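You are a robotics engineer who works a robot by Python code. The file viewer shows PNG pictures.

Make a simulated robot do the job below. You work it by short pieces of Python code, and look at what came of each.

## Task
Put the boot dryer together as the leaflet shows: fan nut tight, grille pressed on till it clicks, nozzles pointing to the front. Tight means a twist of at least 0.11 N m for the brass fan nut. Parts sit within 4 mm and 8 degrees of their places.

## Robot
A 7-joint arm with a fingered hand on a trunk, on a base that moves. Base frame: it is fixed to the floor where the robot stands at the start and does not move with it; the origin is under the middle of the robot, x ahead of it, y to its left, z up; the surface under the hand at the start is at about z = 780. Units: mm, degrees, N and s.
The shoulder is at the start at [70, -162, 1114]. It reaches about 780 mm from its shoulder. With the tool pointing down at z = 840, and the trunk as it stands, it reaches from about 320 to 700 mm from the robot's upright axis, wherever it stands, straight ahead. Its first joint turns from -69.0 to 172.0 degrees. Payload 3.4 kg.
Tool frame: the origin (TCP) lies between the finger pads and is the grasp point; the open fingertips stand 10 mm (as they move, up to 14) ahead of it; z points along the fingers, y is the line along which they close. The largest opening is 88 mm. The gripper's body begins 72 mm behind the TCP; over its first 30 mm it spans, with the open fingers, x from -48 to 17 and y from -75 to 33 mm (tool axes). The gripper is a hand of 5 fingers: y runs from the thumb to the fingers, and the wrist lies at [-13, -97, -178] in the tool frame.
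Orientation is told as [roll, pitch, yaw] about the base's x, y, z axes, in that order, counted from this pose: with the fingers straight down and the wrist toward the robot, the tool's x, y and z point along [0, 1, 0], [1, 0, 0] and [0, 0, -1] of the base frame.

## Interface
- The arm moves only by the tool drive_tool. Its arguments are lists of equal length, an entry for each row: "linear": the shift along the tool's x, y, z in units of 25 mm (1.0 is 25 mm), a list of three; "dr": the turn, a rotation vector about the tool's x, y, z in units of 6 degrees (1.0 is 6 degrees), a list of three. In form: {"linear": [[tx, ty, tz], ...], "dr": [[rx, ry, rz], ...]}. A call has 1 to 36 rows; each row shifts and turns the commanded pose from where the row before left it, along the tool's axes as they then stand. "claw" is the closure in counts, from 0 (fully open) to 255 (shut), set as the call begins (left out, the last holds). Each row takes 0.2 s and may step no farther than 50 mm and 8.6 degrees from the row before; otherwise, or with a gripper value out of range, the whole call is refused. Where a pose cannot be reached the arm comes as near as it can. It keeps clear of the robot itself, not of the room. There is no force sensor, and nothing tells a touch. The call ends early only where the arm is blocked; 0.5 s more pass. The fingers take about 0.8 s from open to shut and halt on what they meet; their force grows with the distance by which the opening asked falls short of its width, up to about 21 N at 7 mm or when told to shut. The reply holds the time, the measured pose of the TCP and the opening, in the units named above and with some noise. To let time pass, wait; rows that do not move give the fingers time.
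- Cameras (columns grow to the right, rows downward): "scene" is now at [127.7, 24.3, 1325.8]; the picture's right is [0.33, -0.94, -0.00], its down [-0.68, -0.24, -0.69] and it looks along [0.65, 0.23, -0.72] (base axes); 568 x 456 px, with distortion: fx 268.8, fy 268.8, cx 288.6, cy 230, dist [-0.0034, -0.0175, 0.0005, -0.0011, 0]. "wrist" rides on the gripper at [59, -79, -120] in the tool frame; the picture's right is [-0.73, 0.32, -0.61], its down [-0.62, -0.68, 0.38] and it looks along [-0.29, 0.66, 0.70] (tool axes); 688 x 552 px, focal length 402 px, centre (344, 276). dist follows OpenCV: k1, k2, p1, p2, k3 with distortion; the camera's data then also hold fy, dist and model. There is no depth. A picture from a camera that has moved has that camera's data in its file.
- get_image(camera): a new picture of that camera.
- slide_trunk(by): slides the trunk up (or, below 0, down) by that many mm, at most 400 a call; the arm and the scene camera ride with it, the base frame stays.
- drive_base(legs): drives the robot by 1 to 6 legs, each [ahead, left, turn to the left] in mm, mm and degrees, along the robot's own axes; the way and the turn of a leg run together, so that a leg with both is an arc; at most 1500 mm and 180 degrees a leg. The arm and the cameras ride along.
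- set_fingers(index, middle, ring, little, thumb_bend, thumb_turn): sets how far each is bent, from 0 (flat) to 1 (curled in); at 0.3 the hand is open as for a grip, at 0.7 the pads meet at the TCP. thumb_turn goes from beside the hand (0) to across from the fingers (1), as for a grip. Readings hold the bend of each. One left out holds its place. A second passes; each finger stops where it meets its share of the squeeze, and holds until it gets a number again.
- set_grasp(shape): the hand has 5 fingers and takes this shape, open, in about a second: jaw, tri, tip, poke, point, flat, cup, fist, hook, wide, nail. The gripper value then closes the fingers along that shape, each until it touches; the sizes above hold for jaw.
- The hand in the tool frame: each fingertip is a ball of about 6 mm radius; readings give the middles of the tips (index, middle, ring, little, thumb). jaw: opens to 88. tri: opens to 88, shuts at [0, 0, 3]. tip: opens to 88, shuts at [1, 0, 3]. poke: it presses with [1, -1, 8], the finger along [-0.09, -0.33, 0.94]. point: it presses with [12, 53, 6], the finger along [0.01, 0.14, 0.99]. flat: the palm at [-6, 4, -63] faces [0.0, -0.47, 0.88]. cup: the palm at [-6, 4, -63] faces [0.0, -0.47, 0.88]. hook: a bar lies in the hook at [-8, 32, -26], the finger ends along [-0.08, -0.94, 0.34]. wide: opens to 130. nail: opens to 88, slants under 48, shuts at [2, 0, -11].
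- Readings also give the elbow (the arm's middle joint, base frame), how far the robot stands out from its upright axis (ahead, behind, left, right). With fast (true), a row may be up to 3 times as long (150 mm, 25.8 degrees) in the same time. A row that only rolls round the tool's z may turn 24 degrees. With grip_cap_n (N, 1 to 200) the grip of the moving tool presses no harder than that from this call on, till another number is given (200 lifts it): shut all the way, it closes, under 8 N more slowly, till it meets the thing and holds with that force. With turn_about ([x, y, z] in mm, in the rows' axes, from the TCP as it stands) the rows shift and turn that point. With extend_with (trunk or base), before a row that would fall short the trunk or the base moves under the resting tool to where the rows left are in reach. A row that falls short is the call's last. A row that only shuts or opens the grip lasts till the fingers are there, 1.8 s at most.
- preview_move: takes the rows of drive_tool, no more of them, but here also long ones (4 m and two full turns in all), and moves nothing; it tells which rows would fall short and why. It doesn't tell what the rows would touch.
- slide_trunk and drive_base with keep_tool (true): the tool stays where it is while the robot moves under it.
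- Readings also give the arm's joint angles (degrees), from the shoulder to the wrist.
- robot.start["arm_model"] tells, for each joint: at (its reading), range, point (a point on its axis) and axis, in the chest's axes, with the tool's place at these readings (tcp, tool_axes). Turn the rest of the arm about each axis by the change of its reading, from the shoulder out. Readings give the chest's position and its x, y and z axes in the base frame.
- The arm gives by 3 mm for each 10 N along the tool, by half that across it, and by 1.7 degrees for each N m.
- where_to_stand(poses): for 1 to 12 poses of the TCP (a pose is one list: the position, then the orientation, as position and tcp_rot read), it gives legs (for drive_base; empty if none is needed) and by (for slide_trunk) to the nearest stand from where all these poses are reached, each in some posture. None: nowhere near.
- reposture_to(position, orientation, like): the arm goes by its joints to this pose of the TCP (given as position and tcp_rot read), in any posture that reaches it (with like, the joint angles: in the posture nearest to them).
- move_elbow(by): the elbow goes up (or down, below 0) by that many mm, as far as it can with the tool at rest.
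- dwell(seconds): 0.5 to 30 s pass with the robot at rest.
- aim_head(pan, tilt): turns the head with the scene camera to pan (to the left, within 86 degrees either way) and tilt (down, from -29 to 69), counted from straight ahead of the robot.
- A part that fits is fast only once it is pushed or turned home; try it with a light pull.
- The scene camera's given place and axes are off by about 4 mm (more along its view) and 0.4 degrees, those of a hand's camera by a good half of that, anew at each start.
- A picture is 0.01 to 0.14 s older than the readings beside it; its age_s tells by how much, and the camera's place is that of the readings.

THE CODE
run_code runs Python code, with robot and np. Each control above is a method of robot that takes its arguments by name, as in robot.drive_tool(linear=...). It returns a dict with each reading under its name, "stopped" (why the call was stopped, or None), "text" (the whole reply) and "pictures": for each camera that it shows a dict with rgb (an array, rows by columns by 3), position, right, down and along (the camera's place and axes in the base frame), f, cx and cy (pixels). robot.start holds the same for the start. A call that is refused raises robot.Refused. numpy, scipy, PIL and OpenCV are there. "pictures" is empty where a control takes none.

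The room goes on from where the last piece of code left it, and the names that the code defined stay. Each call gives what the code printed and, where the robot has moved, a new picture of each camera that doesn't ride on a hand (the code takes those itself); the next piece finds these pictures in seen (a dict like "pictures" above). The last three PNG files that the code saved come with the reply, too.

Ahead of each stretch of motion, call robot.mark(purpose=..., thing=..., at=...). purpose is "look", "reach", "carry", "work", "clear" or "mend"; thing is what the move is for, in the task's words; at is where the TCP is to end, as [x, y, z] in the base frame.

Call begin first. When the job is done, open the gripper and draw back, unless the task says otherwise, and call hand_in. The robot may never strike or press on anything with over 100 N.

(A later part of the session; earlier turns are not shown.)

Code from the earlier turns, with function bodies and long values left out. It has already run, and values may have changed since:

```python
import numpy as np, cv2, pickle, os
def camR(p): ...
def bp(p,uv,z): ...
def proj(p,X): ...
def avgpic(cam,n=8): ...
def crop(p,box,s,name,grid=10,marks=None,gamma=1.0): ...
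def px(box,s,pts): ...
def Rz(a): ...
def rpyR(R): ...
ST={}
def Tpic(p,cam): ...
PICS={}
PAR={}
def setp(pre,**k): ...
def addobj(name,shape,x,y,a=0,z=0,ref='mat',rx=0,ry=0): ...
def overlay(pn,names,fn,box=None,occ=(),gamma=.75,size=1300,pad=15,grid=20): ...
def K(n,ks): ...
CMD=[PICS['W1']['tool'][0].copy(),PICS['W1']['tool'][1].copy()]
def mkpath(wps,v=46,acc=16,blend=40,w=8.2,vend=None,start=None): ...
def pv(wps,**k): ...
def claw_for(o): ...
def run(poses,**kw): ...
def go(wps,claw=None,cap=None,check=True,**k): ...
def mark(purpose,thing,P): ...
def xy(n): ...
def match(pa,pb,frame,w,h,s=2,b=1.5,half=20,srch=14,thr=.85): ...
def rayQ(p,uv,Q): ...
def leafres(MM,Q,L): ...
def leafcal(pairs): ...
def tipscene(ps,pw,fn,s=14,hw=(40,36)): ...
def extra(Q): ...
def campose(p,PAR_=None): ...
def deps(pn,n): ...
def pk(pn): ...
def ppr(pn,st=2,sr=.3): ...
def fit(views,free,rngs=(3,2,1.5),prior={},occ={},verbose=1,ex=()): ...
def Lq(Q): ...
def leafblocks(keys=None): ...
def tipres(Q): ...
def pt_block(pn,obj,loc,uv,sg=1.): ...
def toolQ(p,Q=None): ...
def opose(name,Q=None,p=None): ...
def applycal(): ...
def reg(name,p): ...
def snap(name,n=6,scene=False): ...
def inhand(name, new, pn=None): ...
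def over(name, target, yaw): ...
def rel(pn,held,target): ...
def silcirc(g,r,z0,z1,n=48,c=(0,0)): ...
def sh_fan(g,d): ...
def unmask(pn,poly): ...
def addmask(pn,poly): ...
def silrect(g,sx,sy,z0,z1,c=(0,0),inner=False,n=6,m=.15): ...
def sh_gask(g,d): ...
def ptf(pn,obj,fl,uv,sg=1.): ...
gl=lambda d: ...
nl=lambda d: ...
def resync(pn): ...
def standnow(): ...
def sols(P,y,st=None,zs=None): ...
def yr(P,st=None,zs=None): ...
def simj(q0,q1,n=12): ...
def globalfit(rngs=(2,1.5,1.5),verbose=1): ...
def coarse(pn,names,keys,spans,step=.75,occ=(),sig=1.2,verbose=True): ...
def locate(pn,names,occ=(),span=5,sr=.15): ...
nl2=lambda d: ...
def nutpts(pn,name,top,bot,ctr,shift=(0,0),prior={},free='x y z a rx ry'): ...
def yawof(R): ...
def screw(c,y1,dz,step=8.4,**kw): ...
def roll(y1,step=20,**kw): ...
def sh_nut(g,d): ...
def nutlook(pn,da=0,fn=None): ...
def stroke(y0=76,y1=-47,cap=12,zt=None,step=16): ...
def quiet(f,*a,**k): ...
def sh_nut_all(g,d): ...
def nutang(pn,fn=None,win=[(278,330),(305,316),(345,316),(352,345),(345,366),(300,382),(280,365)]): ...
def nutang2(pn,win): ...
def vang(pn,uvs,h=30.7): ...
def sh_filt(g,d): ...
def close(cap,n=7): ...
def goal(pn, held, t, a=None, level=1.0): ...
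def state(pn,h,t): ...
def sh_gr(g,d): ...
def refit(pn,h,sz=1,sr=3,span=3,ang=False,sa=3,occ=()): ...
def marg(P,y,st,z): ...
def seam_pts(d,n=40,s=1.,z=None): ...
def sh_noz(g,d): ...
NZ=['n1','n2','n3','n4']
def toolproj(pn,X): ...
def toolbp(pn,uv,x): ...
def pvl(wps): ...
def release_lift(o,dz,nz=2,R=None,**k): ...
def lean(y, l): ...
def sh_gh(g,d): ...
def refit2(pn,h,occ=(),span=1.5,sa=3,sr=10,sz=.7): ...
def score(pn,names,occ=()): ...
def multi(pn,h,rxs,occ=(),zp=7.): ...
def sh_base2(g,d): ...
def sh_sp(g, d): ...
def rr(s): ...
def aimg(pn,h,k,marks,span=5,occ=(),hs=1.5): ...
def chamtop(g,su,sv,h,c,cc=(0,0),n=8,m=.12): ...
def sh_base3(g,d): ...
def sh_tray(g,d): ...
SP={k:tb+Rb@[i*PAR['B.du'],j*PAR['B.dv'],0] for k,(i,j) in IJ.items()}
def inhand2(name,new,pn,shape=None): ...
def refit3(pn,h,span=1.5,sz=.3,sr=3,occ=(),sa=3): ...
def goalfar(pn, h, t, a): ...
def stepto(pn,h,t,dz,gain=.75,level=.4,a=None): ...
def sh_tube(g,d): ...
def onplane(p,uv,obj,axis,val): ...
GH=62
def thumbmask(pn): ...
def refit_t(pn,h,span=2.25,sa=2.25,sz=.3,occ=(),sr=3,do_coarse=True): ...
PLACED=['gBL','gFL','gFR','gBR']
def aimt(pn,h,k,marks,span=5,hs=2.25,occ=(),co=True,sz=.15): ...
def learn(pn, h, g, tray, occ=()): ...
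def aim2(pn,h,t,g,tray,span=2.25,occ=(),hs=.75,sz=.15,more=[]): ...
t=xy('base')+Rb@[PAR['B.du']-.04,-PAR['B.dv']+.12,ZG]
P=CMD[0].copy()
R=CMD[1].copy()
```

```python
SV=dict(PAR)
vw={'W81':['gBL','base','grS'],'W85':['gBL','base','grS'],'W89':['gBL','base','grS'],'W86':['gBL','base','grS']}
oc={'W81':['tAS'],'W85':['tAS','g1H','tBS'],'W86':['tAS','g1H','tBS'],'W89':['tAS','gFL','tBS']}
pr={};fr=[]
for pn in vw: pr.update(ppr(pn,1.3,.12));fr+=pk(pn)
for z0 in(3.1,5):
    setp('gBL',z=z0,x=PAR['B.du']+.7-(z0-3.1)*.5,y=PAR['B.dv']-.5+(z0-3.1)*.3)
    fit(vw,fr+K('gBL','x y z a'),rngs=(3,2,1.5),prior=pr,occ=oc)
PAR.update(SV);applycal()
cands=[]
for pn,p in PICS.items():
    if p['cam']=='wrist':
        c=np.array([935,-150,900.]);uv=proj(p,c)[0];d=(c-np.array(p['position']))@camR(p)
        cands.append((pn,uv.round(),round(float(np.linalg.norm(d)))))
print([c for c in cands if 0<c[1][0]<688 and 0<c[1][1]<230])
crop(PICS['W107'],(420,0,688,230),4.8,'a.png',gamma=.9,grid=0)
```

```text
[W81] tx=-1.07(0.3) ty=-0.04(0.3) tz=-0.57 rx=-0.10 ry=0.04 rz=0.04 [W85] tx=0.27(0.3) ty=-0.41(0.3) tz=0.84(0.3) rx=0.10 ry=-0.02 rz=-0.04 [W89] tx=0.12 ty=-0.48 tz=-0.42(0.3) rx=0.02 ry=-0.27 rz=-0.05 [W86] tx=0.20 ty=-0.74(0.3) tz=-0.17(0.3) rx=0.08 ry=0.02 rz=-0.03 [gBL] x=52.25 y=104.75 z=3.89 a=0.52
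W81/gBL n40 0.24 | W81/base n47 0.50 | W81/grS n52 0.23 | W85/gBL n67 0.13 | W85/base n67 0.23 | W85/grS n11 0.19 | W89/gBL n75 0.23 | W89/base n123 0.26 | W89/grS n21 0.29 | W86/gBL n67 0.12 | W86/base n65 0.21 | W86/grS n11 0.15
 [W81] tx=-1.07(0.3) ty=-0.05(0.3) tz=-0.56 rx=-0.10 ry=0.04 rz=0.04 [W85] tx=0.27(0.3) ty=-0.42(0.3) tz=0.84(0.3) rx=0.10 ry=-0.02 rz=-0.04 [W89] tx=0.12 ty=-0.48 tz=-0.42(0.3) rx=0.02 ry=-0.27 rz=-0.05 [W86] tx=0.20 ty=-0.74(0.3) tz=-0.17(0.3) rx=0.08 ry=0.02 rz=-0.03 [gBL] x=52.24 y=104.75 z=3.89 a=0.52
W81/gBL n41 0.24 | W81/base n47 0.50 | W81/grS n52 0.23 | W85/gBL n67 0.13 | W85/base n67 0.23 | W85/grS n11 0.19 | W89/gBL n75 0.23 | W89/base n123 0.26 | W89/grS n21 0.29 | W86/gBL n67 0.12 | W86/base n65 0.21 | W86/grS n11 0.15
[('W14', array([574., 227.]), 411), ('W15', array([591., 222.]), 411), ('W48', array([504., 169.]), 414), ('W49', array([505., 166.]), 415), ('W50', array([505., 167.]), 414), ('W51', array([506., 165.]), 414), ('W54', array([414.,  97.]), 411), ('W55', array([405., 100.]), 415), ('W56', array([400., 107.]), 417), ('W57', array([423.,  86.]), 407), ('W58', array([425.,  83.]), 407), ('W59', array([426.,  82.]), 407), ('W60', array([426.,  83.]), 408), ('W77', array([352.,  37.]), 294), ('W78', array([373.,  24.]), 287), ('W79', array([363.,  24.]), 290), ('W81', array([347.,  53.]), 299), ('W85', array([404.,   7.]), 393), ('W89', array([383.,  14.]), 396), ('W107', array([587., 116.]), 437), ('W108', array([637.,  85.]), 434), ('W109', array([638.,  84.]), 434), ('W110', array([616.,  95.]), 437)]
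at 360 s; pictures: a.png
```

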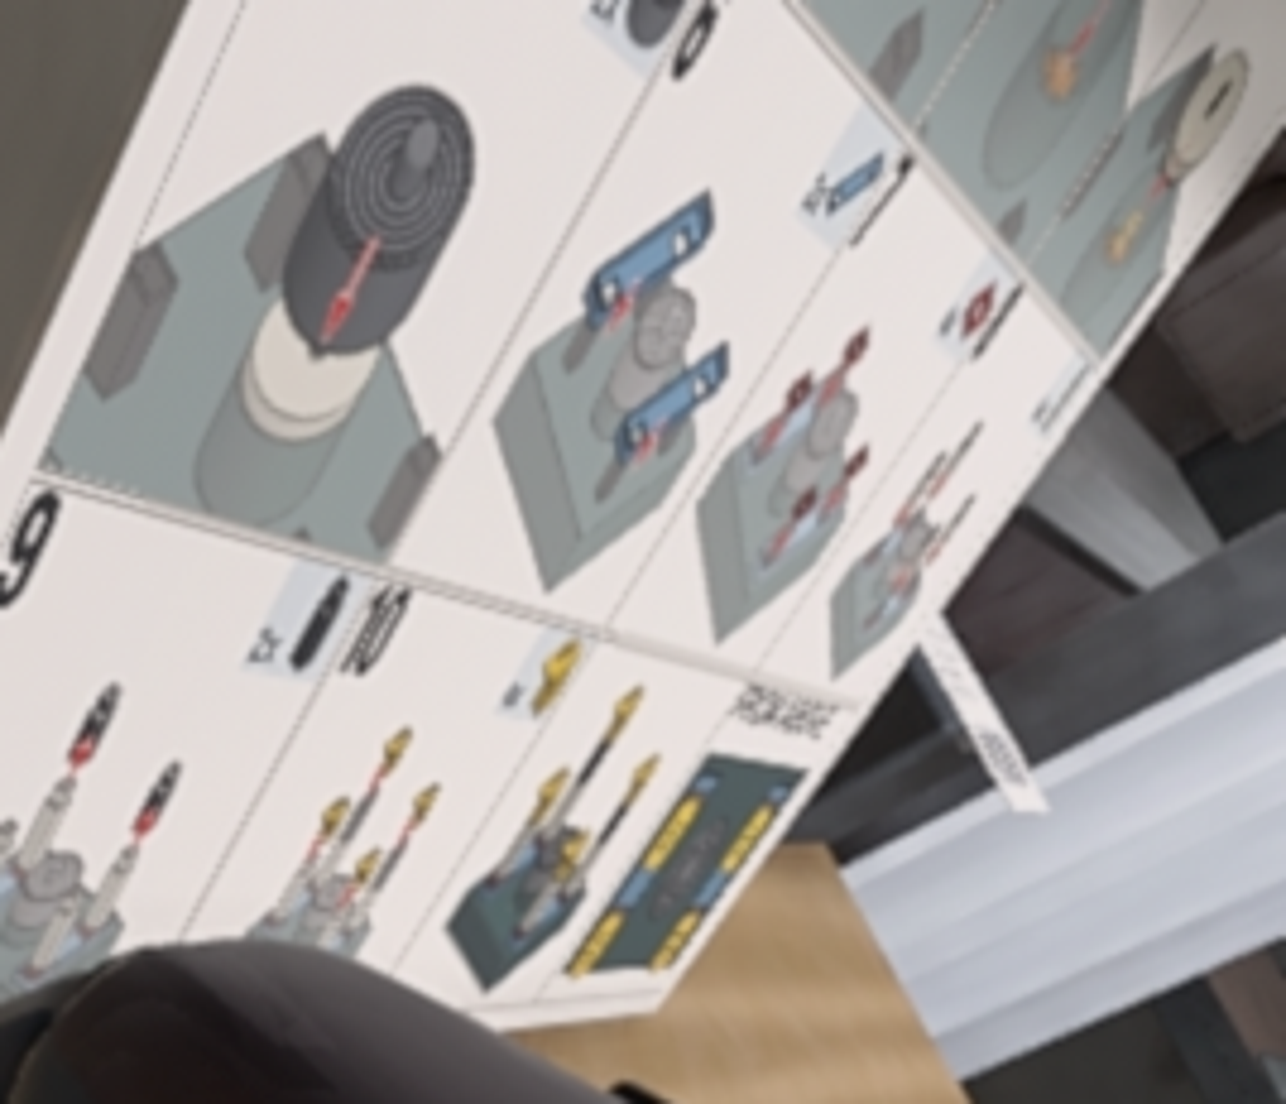

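```python
P=CMD[0].copy();R=CMD[1].copy();zc=P[2]-4.3
ps=[(np.r_[P[:2],z],R) for z in(P[2]-1,zc,zc-3,zc-6.5,zc-10,zc-13,zc-14,zc-14)]
run(ps,claw=255,grip_cap_n=200)
snap('W125')
aim2('W125','w4H',t,'gBR','tBS',hs=2.25,sz=4,span=3)
overlay('W125',['w4H','gBR','sBR','tBS'],'a.png',box=(170,270,400,460),gamma=.7)
```

```text
W125 t 362.0 tcp [ 747.2  -430.2   909.04] rpy [ 0.77 -1.9  -1.11] err [ 0.02  1.73 11.89] [-0.11 -0.97 -0.38] readerr [ 0.44  1.97 10.75] open 20.2 q [96.1, 89.2, -113.3, 62.2, 115.2, -38.8, -25.5]
 [w4H] x=-3.08 y=-2.28 z=-59.50(0.4) rx=-0.56 ry=2.37 a=0.13
W125/w4H n92 0.19
coarse W125 [0.   0.75 0.75] 5.42
 [W125] tx=-0.24(0.3) ty=0.61 tz=0.48 rx=0.01 ry=-0.02 rz=-0.15
W125/gBR n63 0.23 | W125/tBS n23 0.40 | W125/grL n60 0.42
  tool-cmd [-0.33  2.15 12.38] rpy [ 0.78 -1.91 -1.25]
  to target [ 0.16 -0.04 -2.27] tilt/yaw [ 0.21  0.45 -1.1 ] tips
at 362 s; pictures: scene, a.png
```

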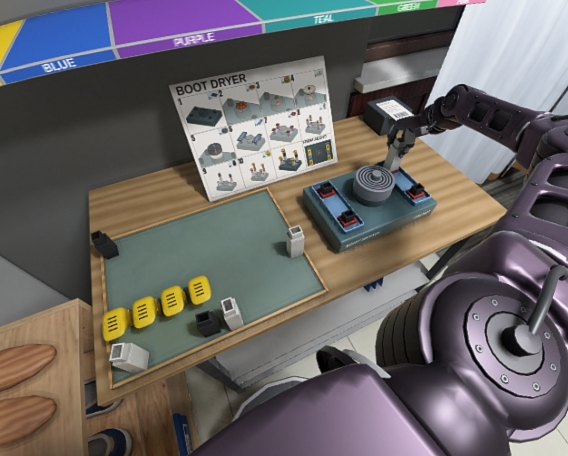

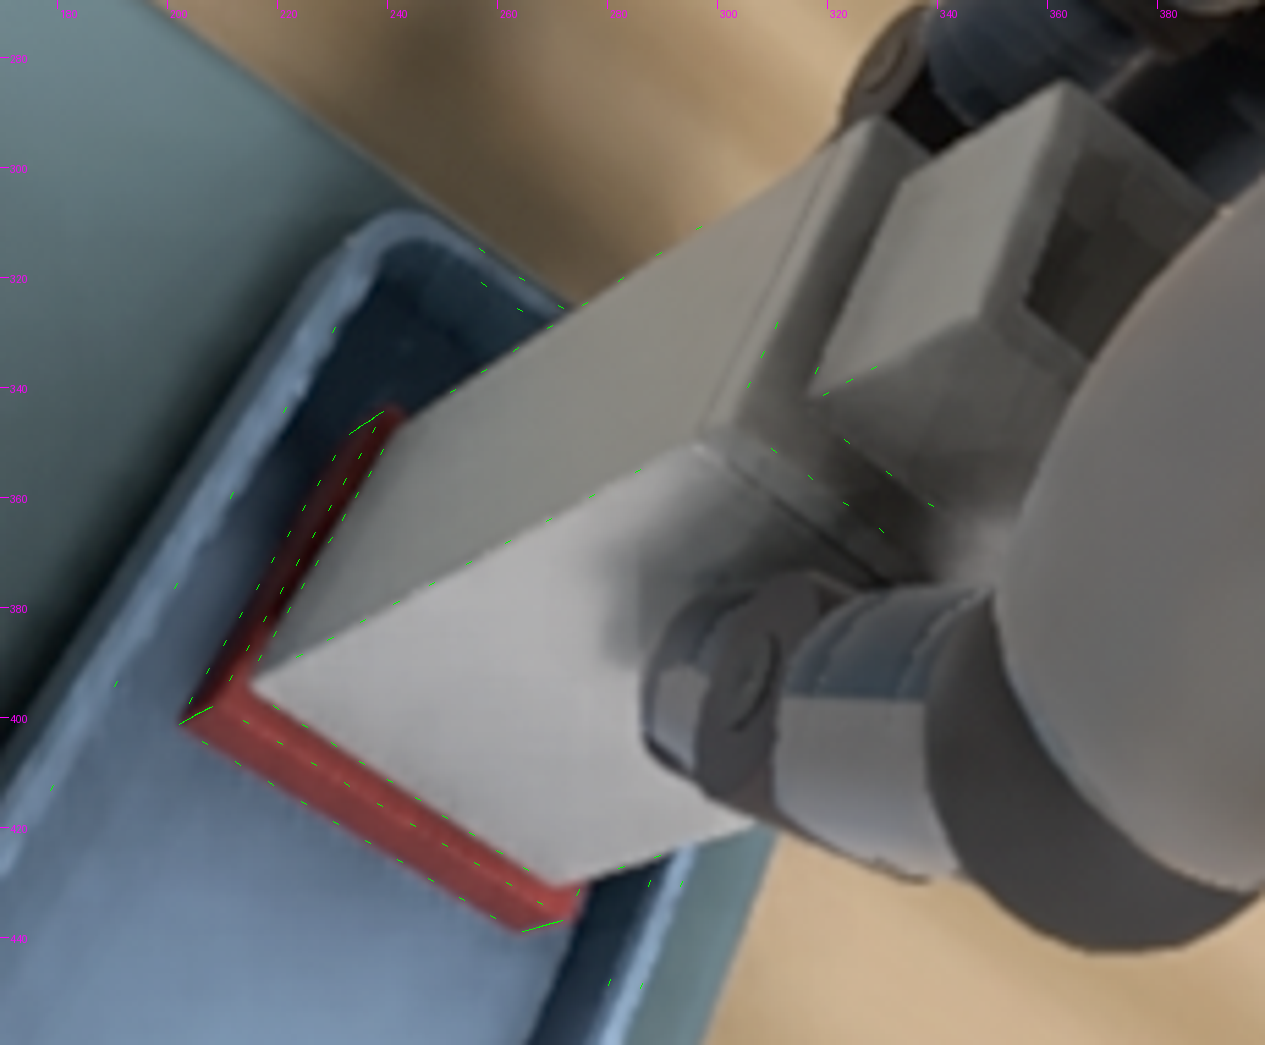

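```python
P=CMD[0].copy();R=CMD[1].copy()
run([(P+[0,0,z],R) for z in(4,9,13,16,17)],claw=255,grip_cap_n=8)
snap('W126')
aim2('W126','w4H',t,'gBR','tBS',hs=2.25,sz=4,span=3)
```

```text
W126 t 363.5 tcp [ 746.57 -430.27  914.26] rpy [ 0.79 -1.16 -0.93] err [-0.6   1.66  0.11] [-0.08 -0.23 -0.21] readerr [-0.86  2.59 -0.45] open 20.3 q [97.3, 90.4, -111.5, 64.3, 110.9, -41.0, -22.5]
 [w4H] x=-2.97 y=-1.99 z=-61.55(0.4) rx=-1.10 ry=1.83 a=1.29
W126/w4H n96 0.21
coarse W126 [0.75 0.75 0.  ] 5.39
 [W126] tx=-0.14(0.3) ty=0.98 tz=0.45 rx=-0.02 ry=-0.07 rz=-0.09
W126/gBR n67 0.24 | W126/tBS n24 0.27 | W126/grL n65 0.48
  tool-cmd [-0.68  2.47  0.68] rpy [ 0.77 -1.23 -1.03]
  to target [ 1.06 -0.68 -5.54] tilt/yaw [-0.31  0.6   0.27] tips
at 364 s; pictures: scene
```

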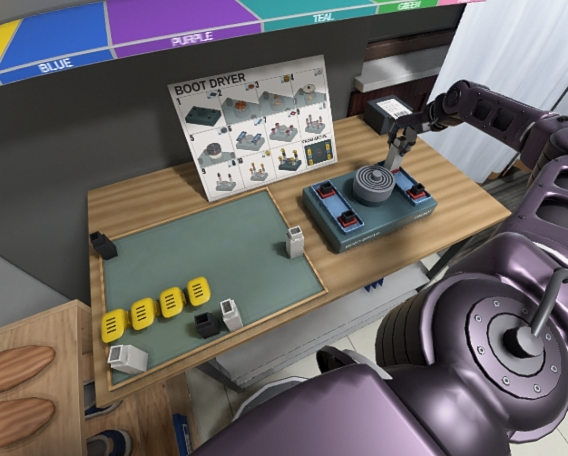

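```python
P=CMD[0].copy();R=CMD[1].copy()
run([(P+[.4,-.3,-3],R),(P+[.5,-.4,-5.5],R),(P+[.5,-.4,-5.5],R)])
mark('clear','white tube',CMD[0]+[0,0,55])
ps=[(CMD[0].copy(),R),(CMD[0]+[0,0,1],R)]+mkpath([(CMD[0]+[-1.5,0,55],None)],v=22,acc=8,vend=18,start=(CMD[0]+[0,0,1],R))
run(ps,claw=claw_for(40),grip_cap_n=200)
snap('W127')
addobj('wBR','Wt',PAR['B.du'],-PAR['B.dv'],0,13.5,ref='base')
locate('W127',['gBR','tBS','grL'],occ=['base','wBR','gFR'],span=4)
fit({'W127':['wBR']},K('wBR','x y z a rx ry'),rngs=(3,2,1.5),occ={'W127':['gBR']},prior={'wBR.rx':(0,1),'wBR.ry':(0,1)})
overlay('W127',['wBR','gBR','tBS'],'a.png',box=(130,280,400,470),gamma=.7)
```

```text
W127 t 366.7 tcp [ 745.62 -430.5   964.38] rpy [ 0.77 -1.16 -1.06] err [-0.55  1.83  0.73] [-0.1  -0.23 -0.34] readerr [-0.5   2.01  0.05] open 39.7 q [101.4, 92.3, -103.4, 66.3, 102.0, -51.3, -17.9]
coarse W127 [-1.    0.5  -0.25] 5.93
 [W127] tx=-1.06(0.4) ty=0.42(0.3) tz=0.45(0.3) rx=0.07 ry=-0.04 rz=-0.03
W127/gBR n66 0.27 | W127/tBS n28 0.38 | W127/grL n69 0.34
  tool-cmd [-1.56  2.36  1.17] rpy [ 0.84 -1.2  -1.1 ]
 [wBR] x=50.77 y=-103.76 z=14.77(0.4) a=0.21 rx=0.34 ry=0.17
W127/wBR n127 0.15
at 367 s; pictures: scene, a.png
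```

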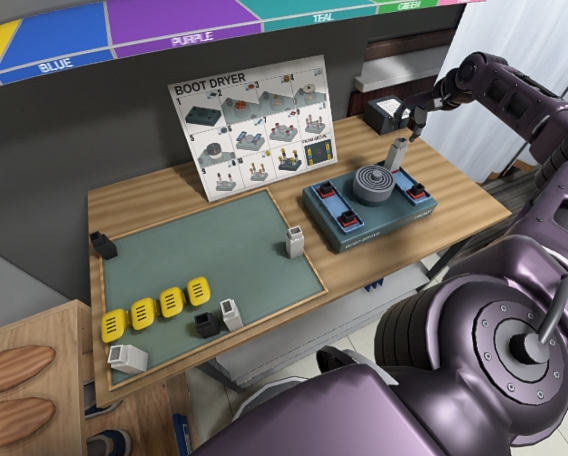

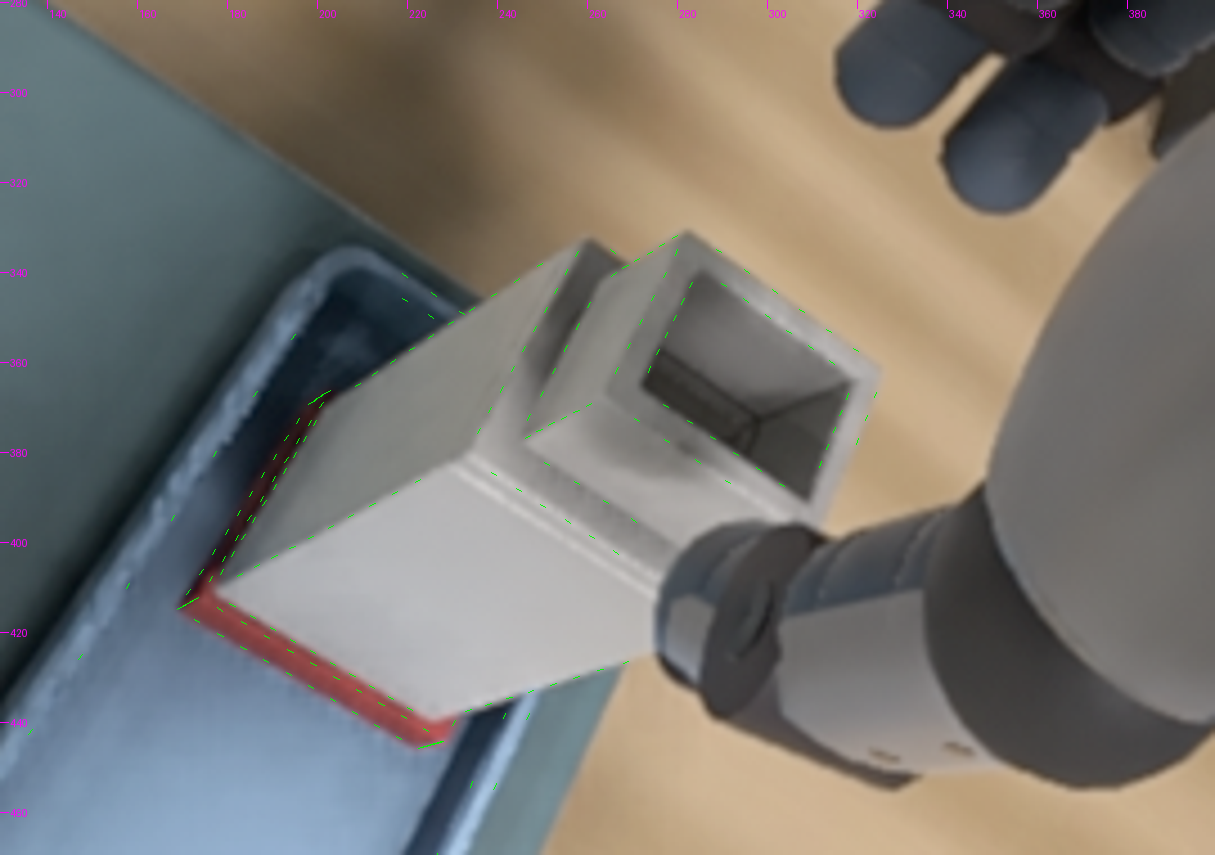

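```python
resync('W127');PLACED.append('wBR');setp('wBR',x=PAR['B.du']-.2,y=-PAR['B.dv']+.4,z=13)
ZG=13.;HI=PAR['B.h']-ZG
Pg=xy('w1')+[0,0,GH];yg=PAR['w1.a']
w=[(np.array([725,-330,968]),-1),(Pg+[10,-35,85],yg),(Pg+[0,0,48],yg)]
r=pv(w+[(Pg,yg)],blend=35)
assert 'every row' in r['text']
mark('reach','white tube',Pg)
go(w,claw=claw_for(40),blend=35)
snap('W128')
locate('W128',['w1','base','tAS','gBL','gFL'],occ=['grS'],span=5)
overlay('W128',['w1','base','tAS','gBL','gFL'],'a.png',box=(0,0,688,552))
```

```text
12 rows: every row is in reach
fingertips at the last pose, as now bent (base frame): [[672.0, 81.0, 842.0], [675.0, 66.0, 842.0], [646.0, 47.0, 893.0], [647.0, 38.0, 898.0], [622.0, 64.0, 844.0]]
W128 t 369.5 tcp [647.97 -82.53 893.45] rpy [ 0.07 -0.21 -2.71] err [ 3.05  1.05 -3.2 ] [ 0.06 -0.21 -0.08] readerr [ 2.92  1.19 -2.54] open 39.7 q [87.8, 80.2, -110.4, 141.7, 33.3, -71.8, 88.4]
coarse W128 [ 0.25 -0.5   1.  ] 5.42
 [W128] tx=0.27(0.3) ty=-0.15 tz=0.87 rx=-0.14 ry=0.03 rz=-0.09
W128/w1 n107 0.27 | W128/base n73 0.29 | W128/tAS n7 1.08 | W128/gFL n56 0.48
  tool-cmd [ 3.15  0.49 -2.23] rpy [-0.06 -0.18 -2.8 ]
at 369 s; pictures: scene, a.png
```

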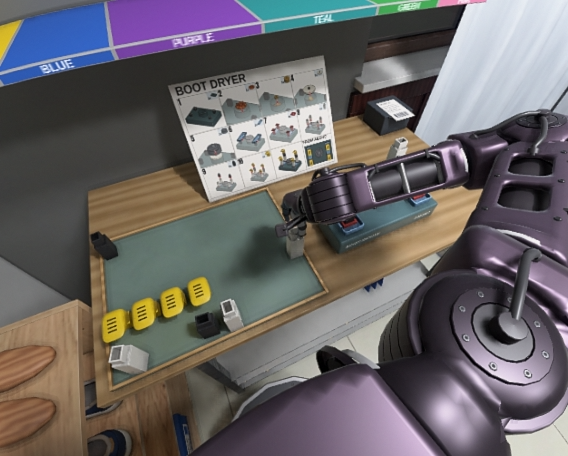

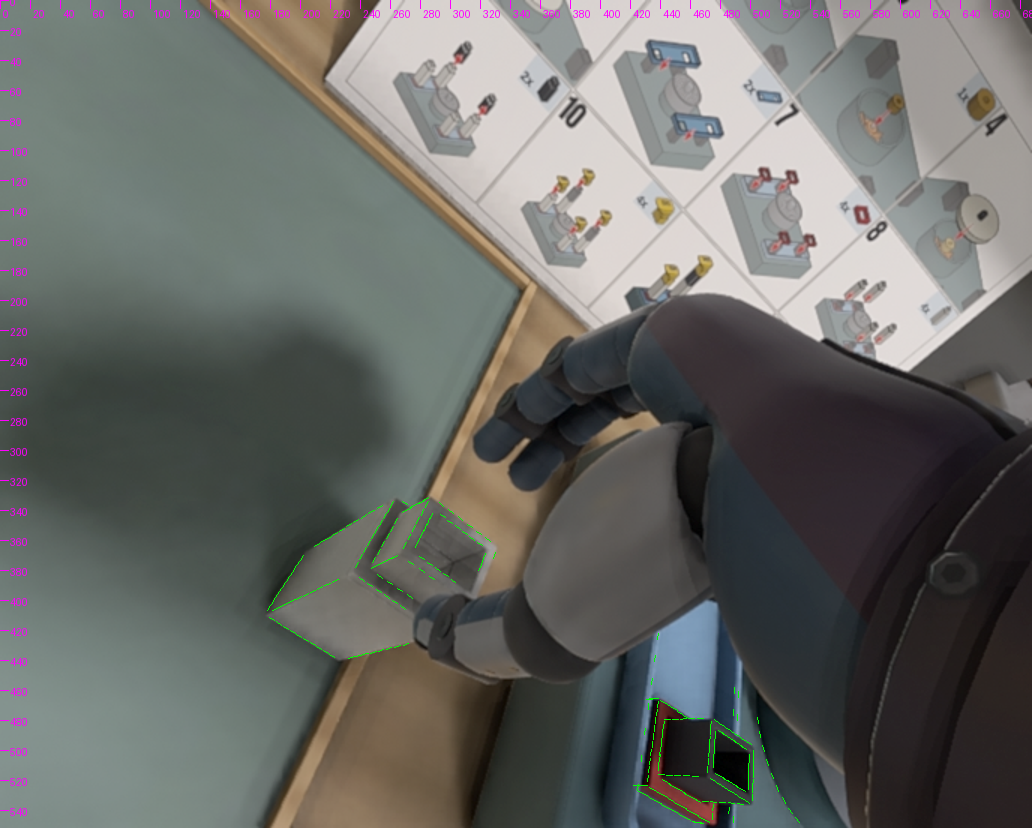

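```python
def pick(pn0,pn1,pn2,n,yg,gh,marks,cap=11,occ=(),off=.4):
    resync(pn0);ey=Rz(yg)@[1,0,0];Pg=xy(n)+[0,0,gh]+ey*off
    go([(np.r_[Pg[:2],max(CMD[0][2]-12,Pg[2]+10)],yg),(Pg,yg)],v=16,acc=9,vend=5,blend=6)
    snap(pn1);thumbmask(pn1);locate(pn1,[n]+marks,span=3,occ=occ)
    d=PICS[pn1]['tool'][0]-Pg;print('off',d);assert np.abs(d[:2]).max()<3.5
    resync(pn1)
    P=CMD[0]-np.r_[d[:2],0]*(.8 if np.abs(d[:2]).max()>.9 else 0)
    r=run([(P,CMD[1].copy())]*7,claw=255,grip_cap_n=cap);print('closed',ST['opening'],[ST['fingertips'][i] for i in(0,1,4)])
    snap(pn2);thumbmask(pn2)
    inhand2(n,n+'H',pn1);refit_t(pn2,n+'H')
fit({'W128':['gFL']},K('gFL','x y z a'),occ={'W128':['base','tAS']})
pick('W128','W129','W130','w1',PAR['w1.a'],GH,['base'],occ=['grS','tAS','gFL'])
overlay('W130',['w1H'],'a.png',box=(170,250,430,460),gamma=.8)
```

```text
[gFL] x=-51.20 y=102.89(0.7) z=2.34(0.6) a=0.30
W128/gFL n59 0.13
W129 t 371.8 tcp [645.71 -84.5  849.1 ] rpy [ 0.17 -0.24 -2.68] err [ 0.38 -0.91  0.45] [ 0.16 -0.25 -0.05] readerr [-0.65 -1.73 -1.04] open 39.7 q [86.1, 77.4, -119.7, 138.1, 23.0, -67.4, 95.2]
coarse W129 [-0.75 -0.75 -0.75] 5.23
 [W129] tx=-0.23(0.4) ty=-0.86 tz=-1.51 rx=-0.09 ry=-0.02 rz=-0.01
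W129/w1 n91 0.14 | W129/base n6 0.15
  tool-cmd [ 0.2  -1.98 -0.92] rpy [ 0.08 -0.27 -2.69]
off [ 0.2  -1.98 -0.92]
closed 22.4 [[8.1, 14.2, 3.9], [-8.1, 15.7, 3.3], [-0.3, -20.1, 2.0]]
W130 t 373.6 tcp [643.81 -83.29 847.53] rpy [ 0.07 -0.2  -2.64] err [-1.55  0.7  -0.19] [ 0.06 -0.2  -0.  ] readerr [-0.47  0.87 -0.52] open 22.4 q [85.8, 77.1, -119.7, 138.3, 22.8, -67.7, 95.7]
w1H [ -0.98   1.88 -61.08  -0.08   0.27   0.05]
 [w1H] x=-0.83 y=-0.22 z=-60.92(0.3) rx=-0.20 ry=-0.72 a=0.97
W130/w1H n92 0.18
at 374 s; pictures: scene, a.png
```

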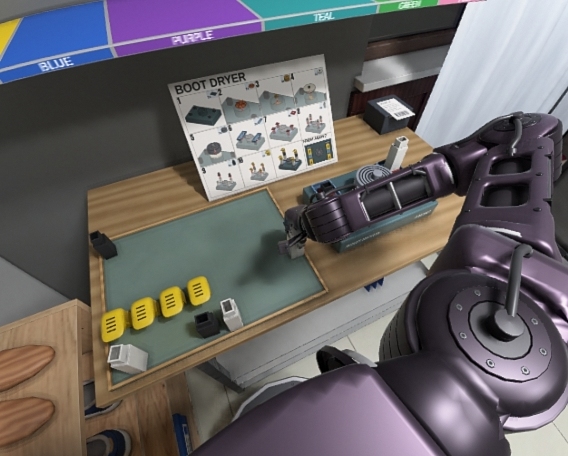

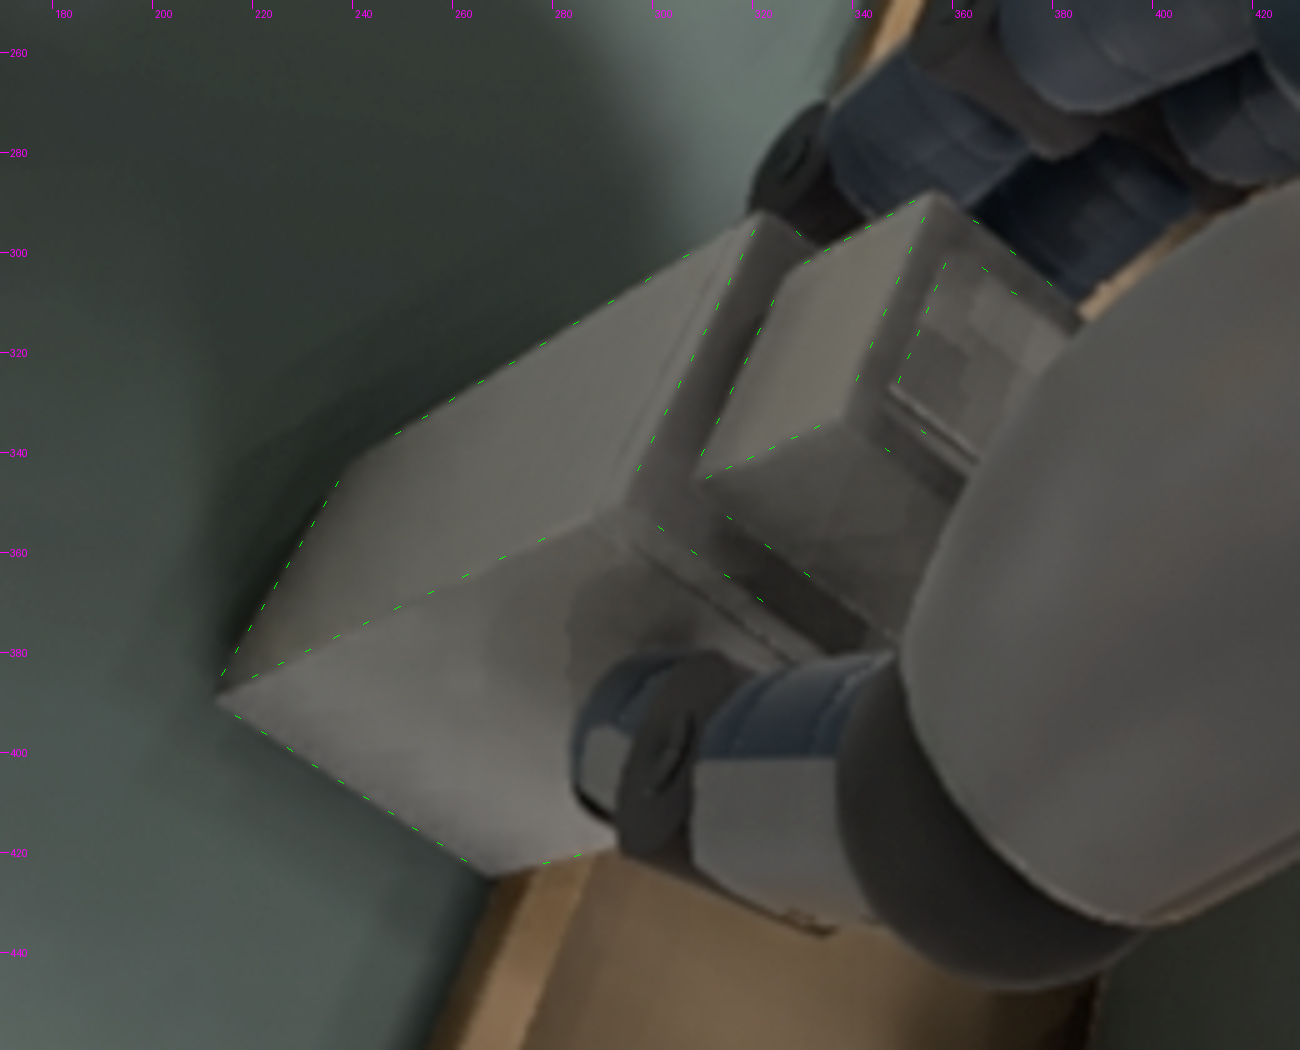

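```python
setp('gFL',x=-PAR['B.du']+.3,y=PAR['B.dv']-.7,z=3.6);zf=3.7
tg=SP['FR']+[0,0,ZG]
Pt,Rt=goalfar('W130','w1H',tg,PAR['base.a']);print(Pt,rpyR(Rt))
w=[(CMD[0]+[2,0,22],None),(np.array([680,-140,950]),0),(np.array([662,-300,982]),Rt),(Pt+[0,0,HI+48],Rt),(Pt+[0,0,HI+25],Rt)]
r=pv(w,blend=30,acc=12)
assert 'every row' in r['text']
for p,R in mkpath(w,blend=30,acc=12):print((p-[0,0,61]).round(),end='')
mark('carry','white tube',Pt)
go(w,blend=30,acc=12)
snap('W131');print(ST['opening'])
t=aimt('W131','w1H','FR',['base','grS','tBS'],span=6)
learn('W131','w1H','gFR','tBS')
overlay('W131',['w1H','sFR','gFR','tBS'],'a.png',box=(140,260,400,470),gamma=.7)
overlay('W131',['w1H','base','grS','tBS','wBR'],'b.png',box=(0,0,688,552),gamma=.7,occ=PLACED)
```

```text
[ 643.91 -431.3   909.57] [ 0.2   0.72 -1.03]
14 rows: every row is in reach
fingertips at the last pose, as now bent (base frame): [[737.0, -258.0, 951.0], [741.0, -273.0, 952.0], [723.0, -290.0, 1008.0], [724.0, -300.0, 1013.0], [704.0, -273.0, 954.0]]
[646. -84. 794.][649. -87. 812.][ 658. -103.  835.][ 671. -125.  867.][ 678. -155.  891.][ 674. -196.  900.][ 669. -237.  908.][ 664. -278.  917.][ 659. -320.  920.][ 653. -362.  919.][ 648. -401.  918.][ 644. -428.  914.][ 644. -431.  900.][ 644. -431.  894.]W131 t 377.9 tcp [ 642.09 -428.06  955.51] rpy [ 0.12  0.66 -0.98] err [-1.82  3.24  0.98] [-0.08 -0.06  0.06] readerr [-1.65  2.28  0.56] open 0.1 q [107.0, 111.7, -102.1, 87.5, 91.7, -58.0, -13.8]
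0.1
 [w1H] x=-1.60 y=2.11(0.3) z=-60.93 rx=-1.25 ry=-2.73 a=1.91(0.4)
W131/w1H n32 0.22
coarse W131 [ 0.75 -1.5   0.  ] 5.85
 [W131] tx=-0.17 ty=-1.55 tz=-0.14 rx=-0.02 ry=-0.18 rz=0.00
W131/base n87 0.15 | W131/grS n213 0.17 | W131/tBS n28 0.48
  tool-cmd [-1.61  1.65  1.1 ] rpy [ 0.1   0.48 -0.97]
 [sFR] x=-51.73 y=-104.63
W131/sFR n34 0.24
  spigot shift 0.07 0.13
  to target [  2.16  -3.76 -46.07] tilt/yaw [-1.22 -2.21  0.97] tips 
 [gFR] x=-51.08 y=-105.14 z=3.54(0.3) a=0.40 [tBS] x=0.93 y=-103.90 a=0.12 [grL] x=0.15 y=0.04 z=25.89
W131/gFR n91 0.21 | W131/tBS n29 0.13 | W131/grL n213 0.17
at 379 s; pictures: scene, a.png, b.png
```

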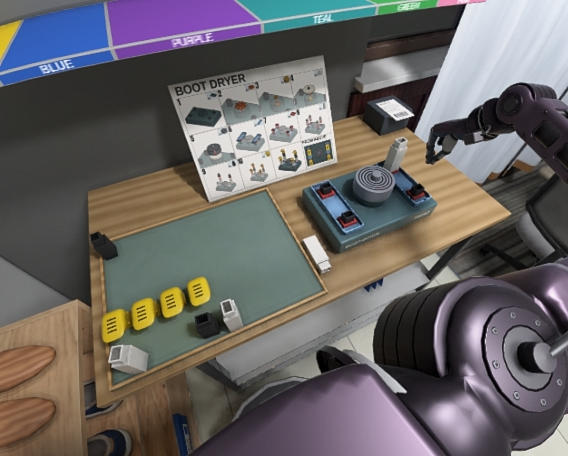

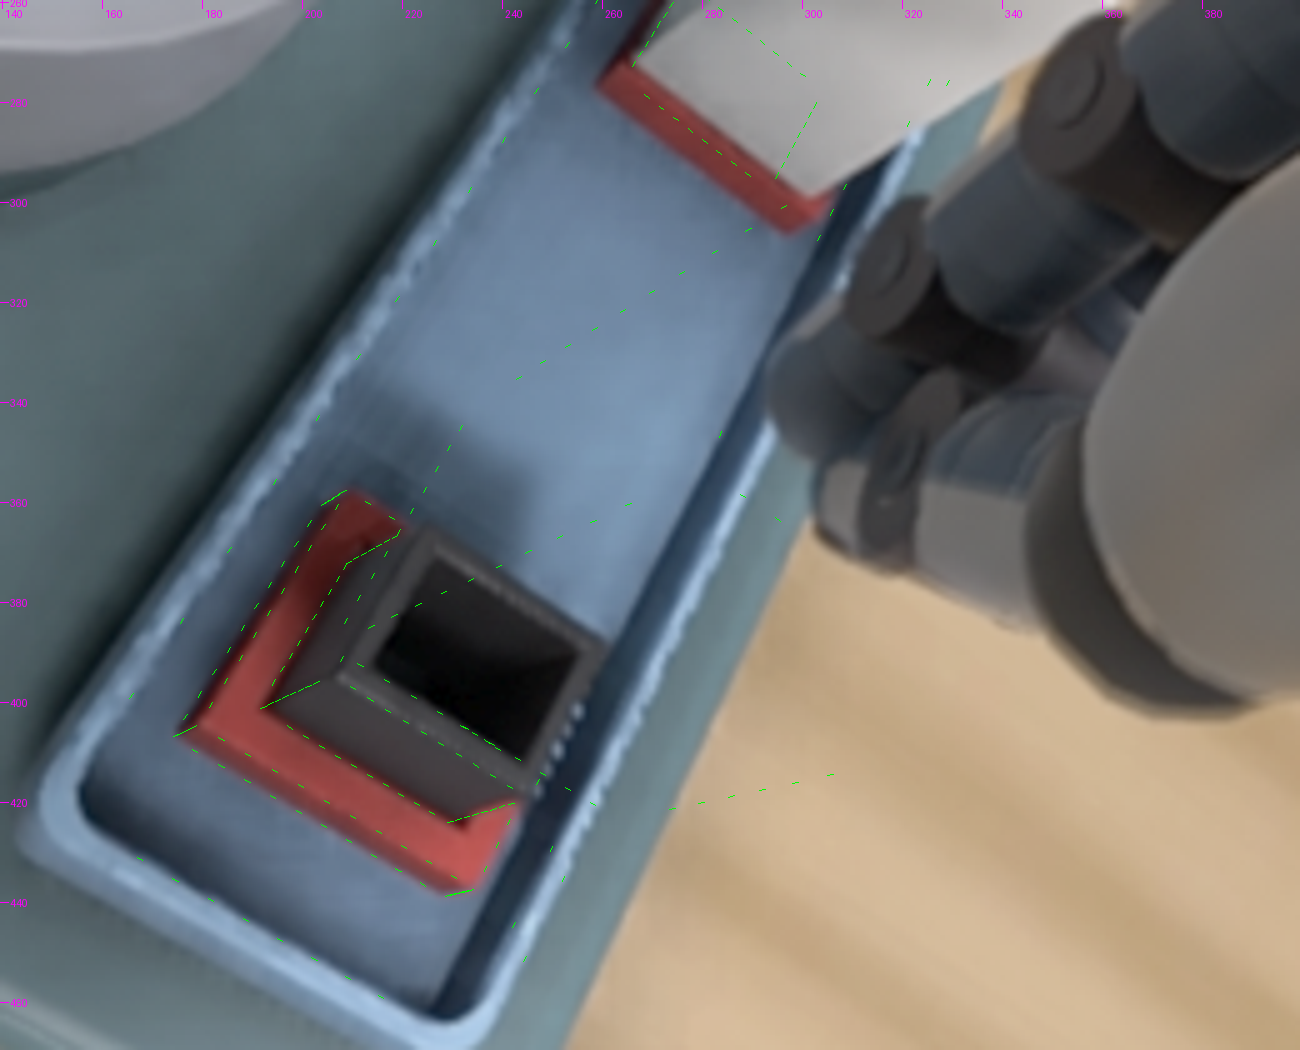

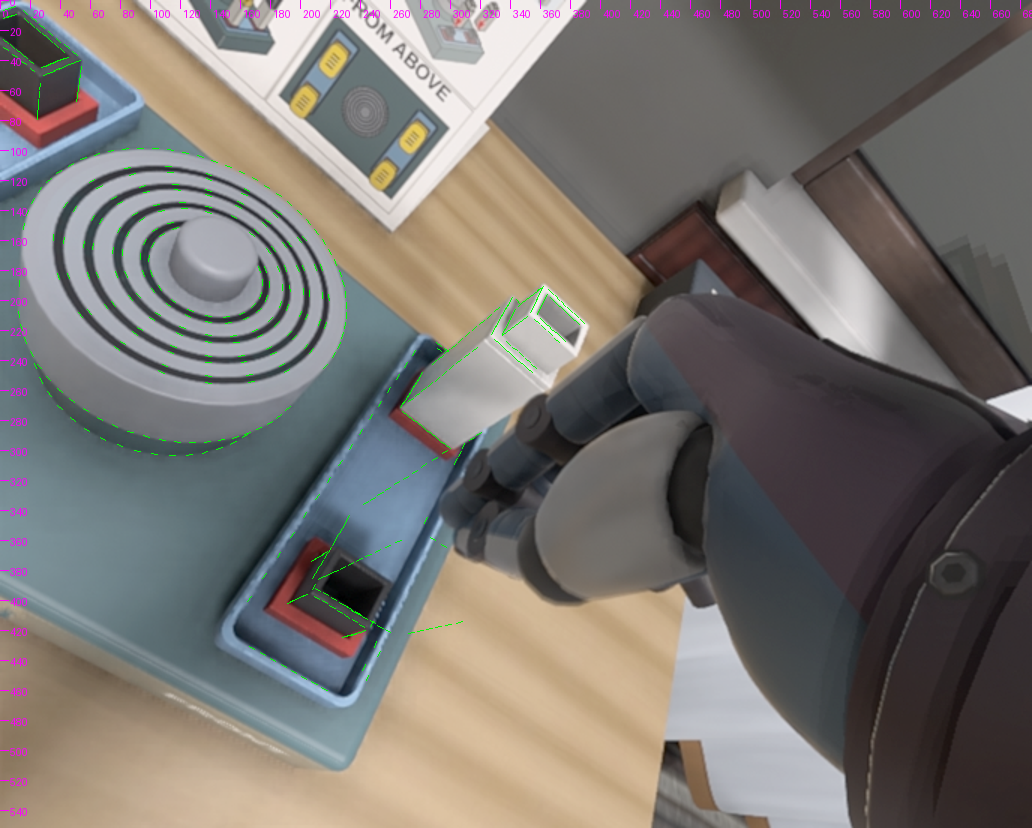

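```python
print(ST['fingertips'],ST['bend'],ST['opening'])
sc=Tpic(avgpic('scene',14),'scene');reg('S5',sc);PICS['S5']['w']=.35
for k in pk('S5'):PAR[k]=0.
coarse('S5',['w2','w3','k1','k2','base','grS','wBR','gFL','gFR','gBL']+NZ,pk('S5')[:3],[4,4,4],step=1)
fit({'S5':['w2','w3','k1','k2','base','grS','wBR','gFL','gFR','gBL']+NZ},pk('S5'),rngs=(3,2,1.5),prior=ppr('S5',3,.3),occ={'S5':['tAS','tBS']})
crop(PICS['S5'],(270,190,380,300),10,'a.png',grid=10,gamma=.9)
overlay('S5',['w2','w3','k1','k2','base','grS','wBR','gFL','gFR','gBL','tAS','tBS']+NZ,'b.png',box=(80,120,460,400))
```

```text
[[7.8, 1.0, 2.6], [-8.1, 0.4, 3.4], [-20.3, -4.2, -53.6], [-30.7, -4.7, -57.6], [0.5, -1.3, 2.0]] [0.71, 0.71, 1.0, 1.0, 0.7, 1.0] 0.1
coarse S5 [ 1.  0. -1.] 5.0
 [S5] tx=0.91(1.1) ty=0.66(0.9) tz=-0.29(0.9) rx=-0.04 ry=0.02 rz=-0.08
at 379 s; pictures: a.png, b.png
```

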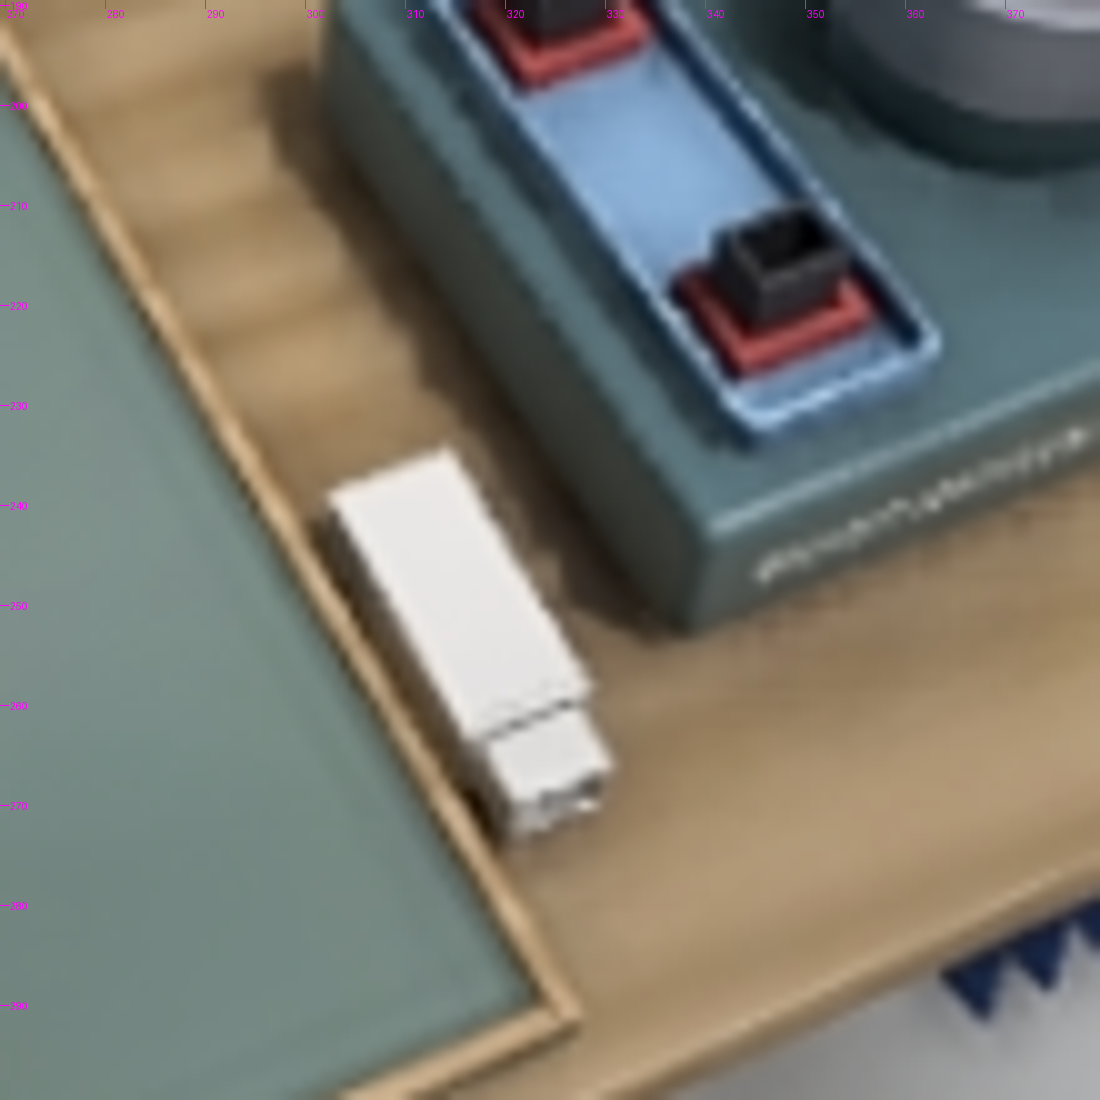

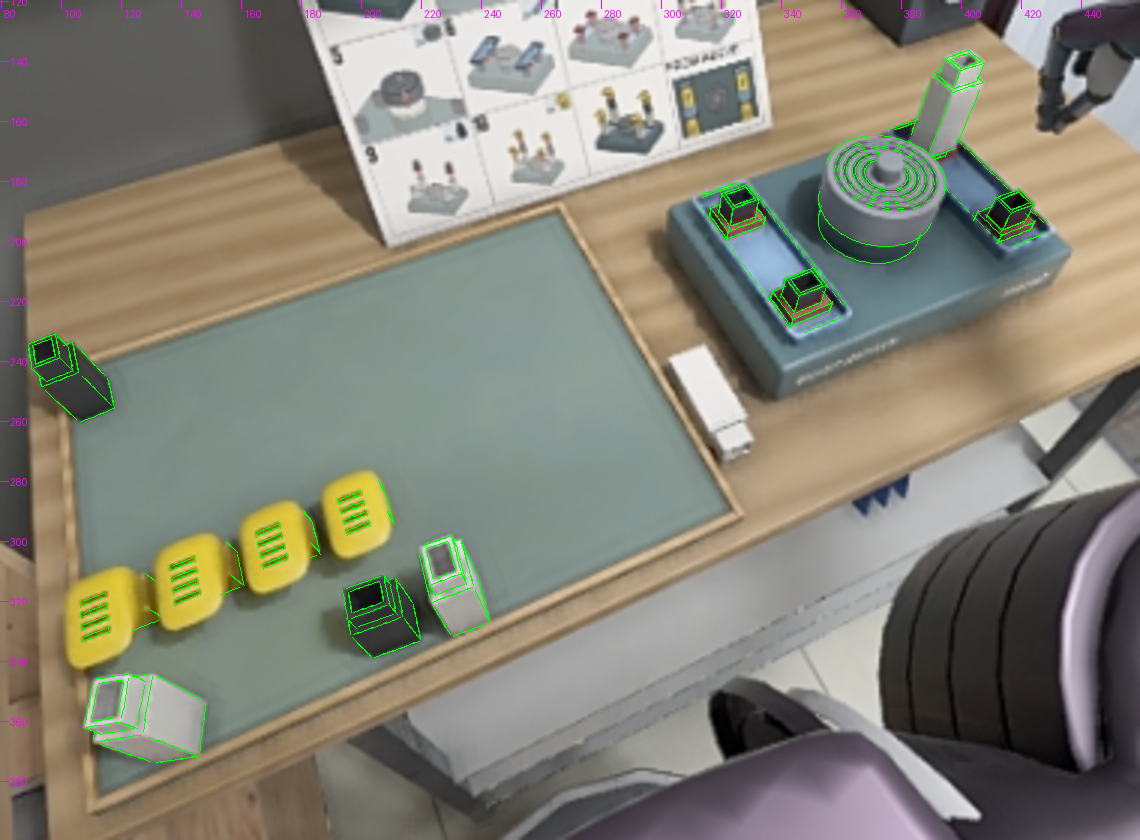

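```python
p=PICS['S5']
print('top face corners',bp(p,px((270,190),10,[[328,495],[447,449],[592,687],[472,737]]),780+27))
# table height and rims from the wrist pictures
crop(PICS['W128'],(160,330,480,552),4,'a.png',grid=10,gamma=.6)
crop(PICS['W67'],(0,100,320,360),4,'b.png',grid=10,gamma=.8)
crop(PICS['W85'],(0,100,330,552),2.6,'c.png',grid=20,gamma=.7)
```

```text
top face corners [[ 659.91 -112.59  807.  ]
 [ 659.62 -145.73  807.  ]
 [ 585.07 -144.11  807.  ]
 [ 585.37 -112.22  807.  ]]
at 379 s; pictures: a.png, b.png, c.png
```

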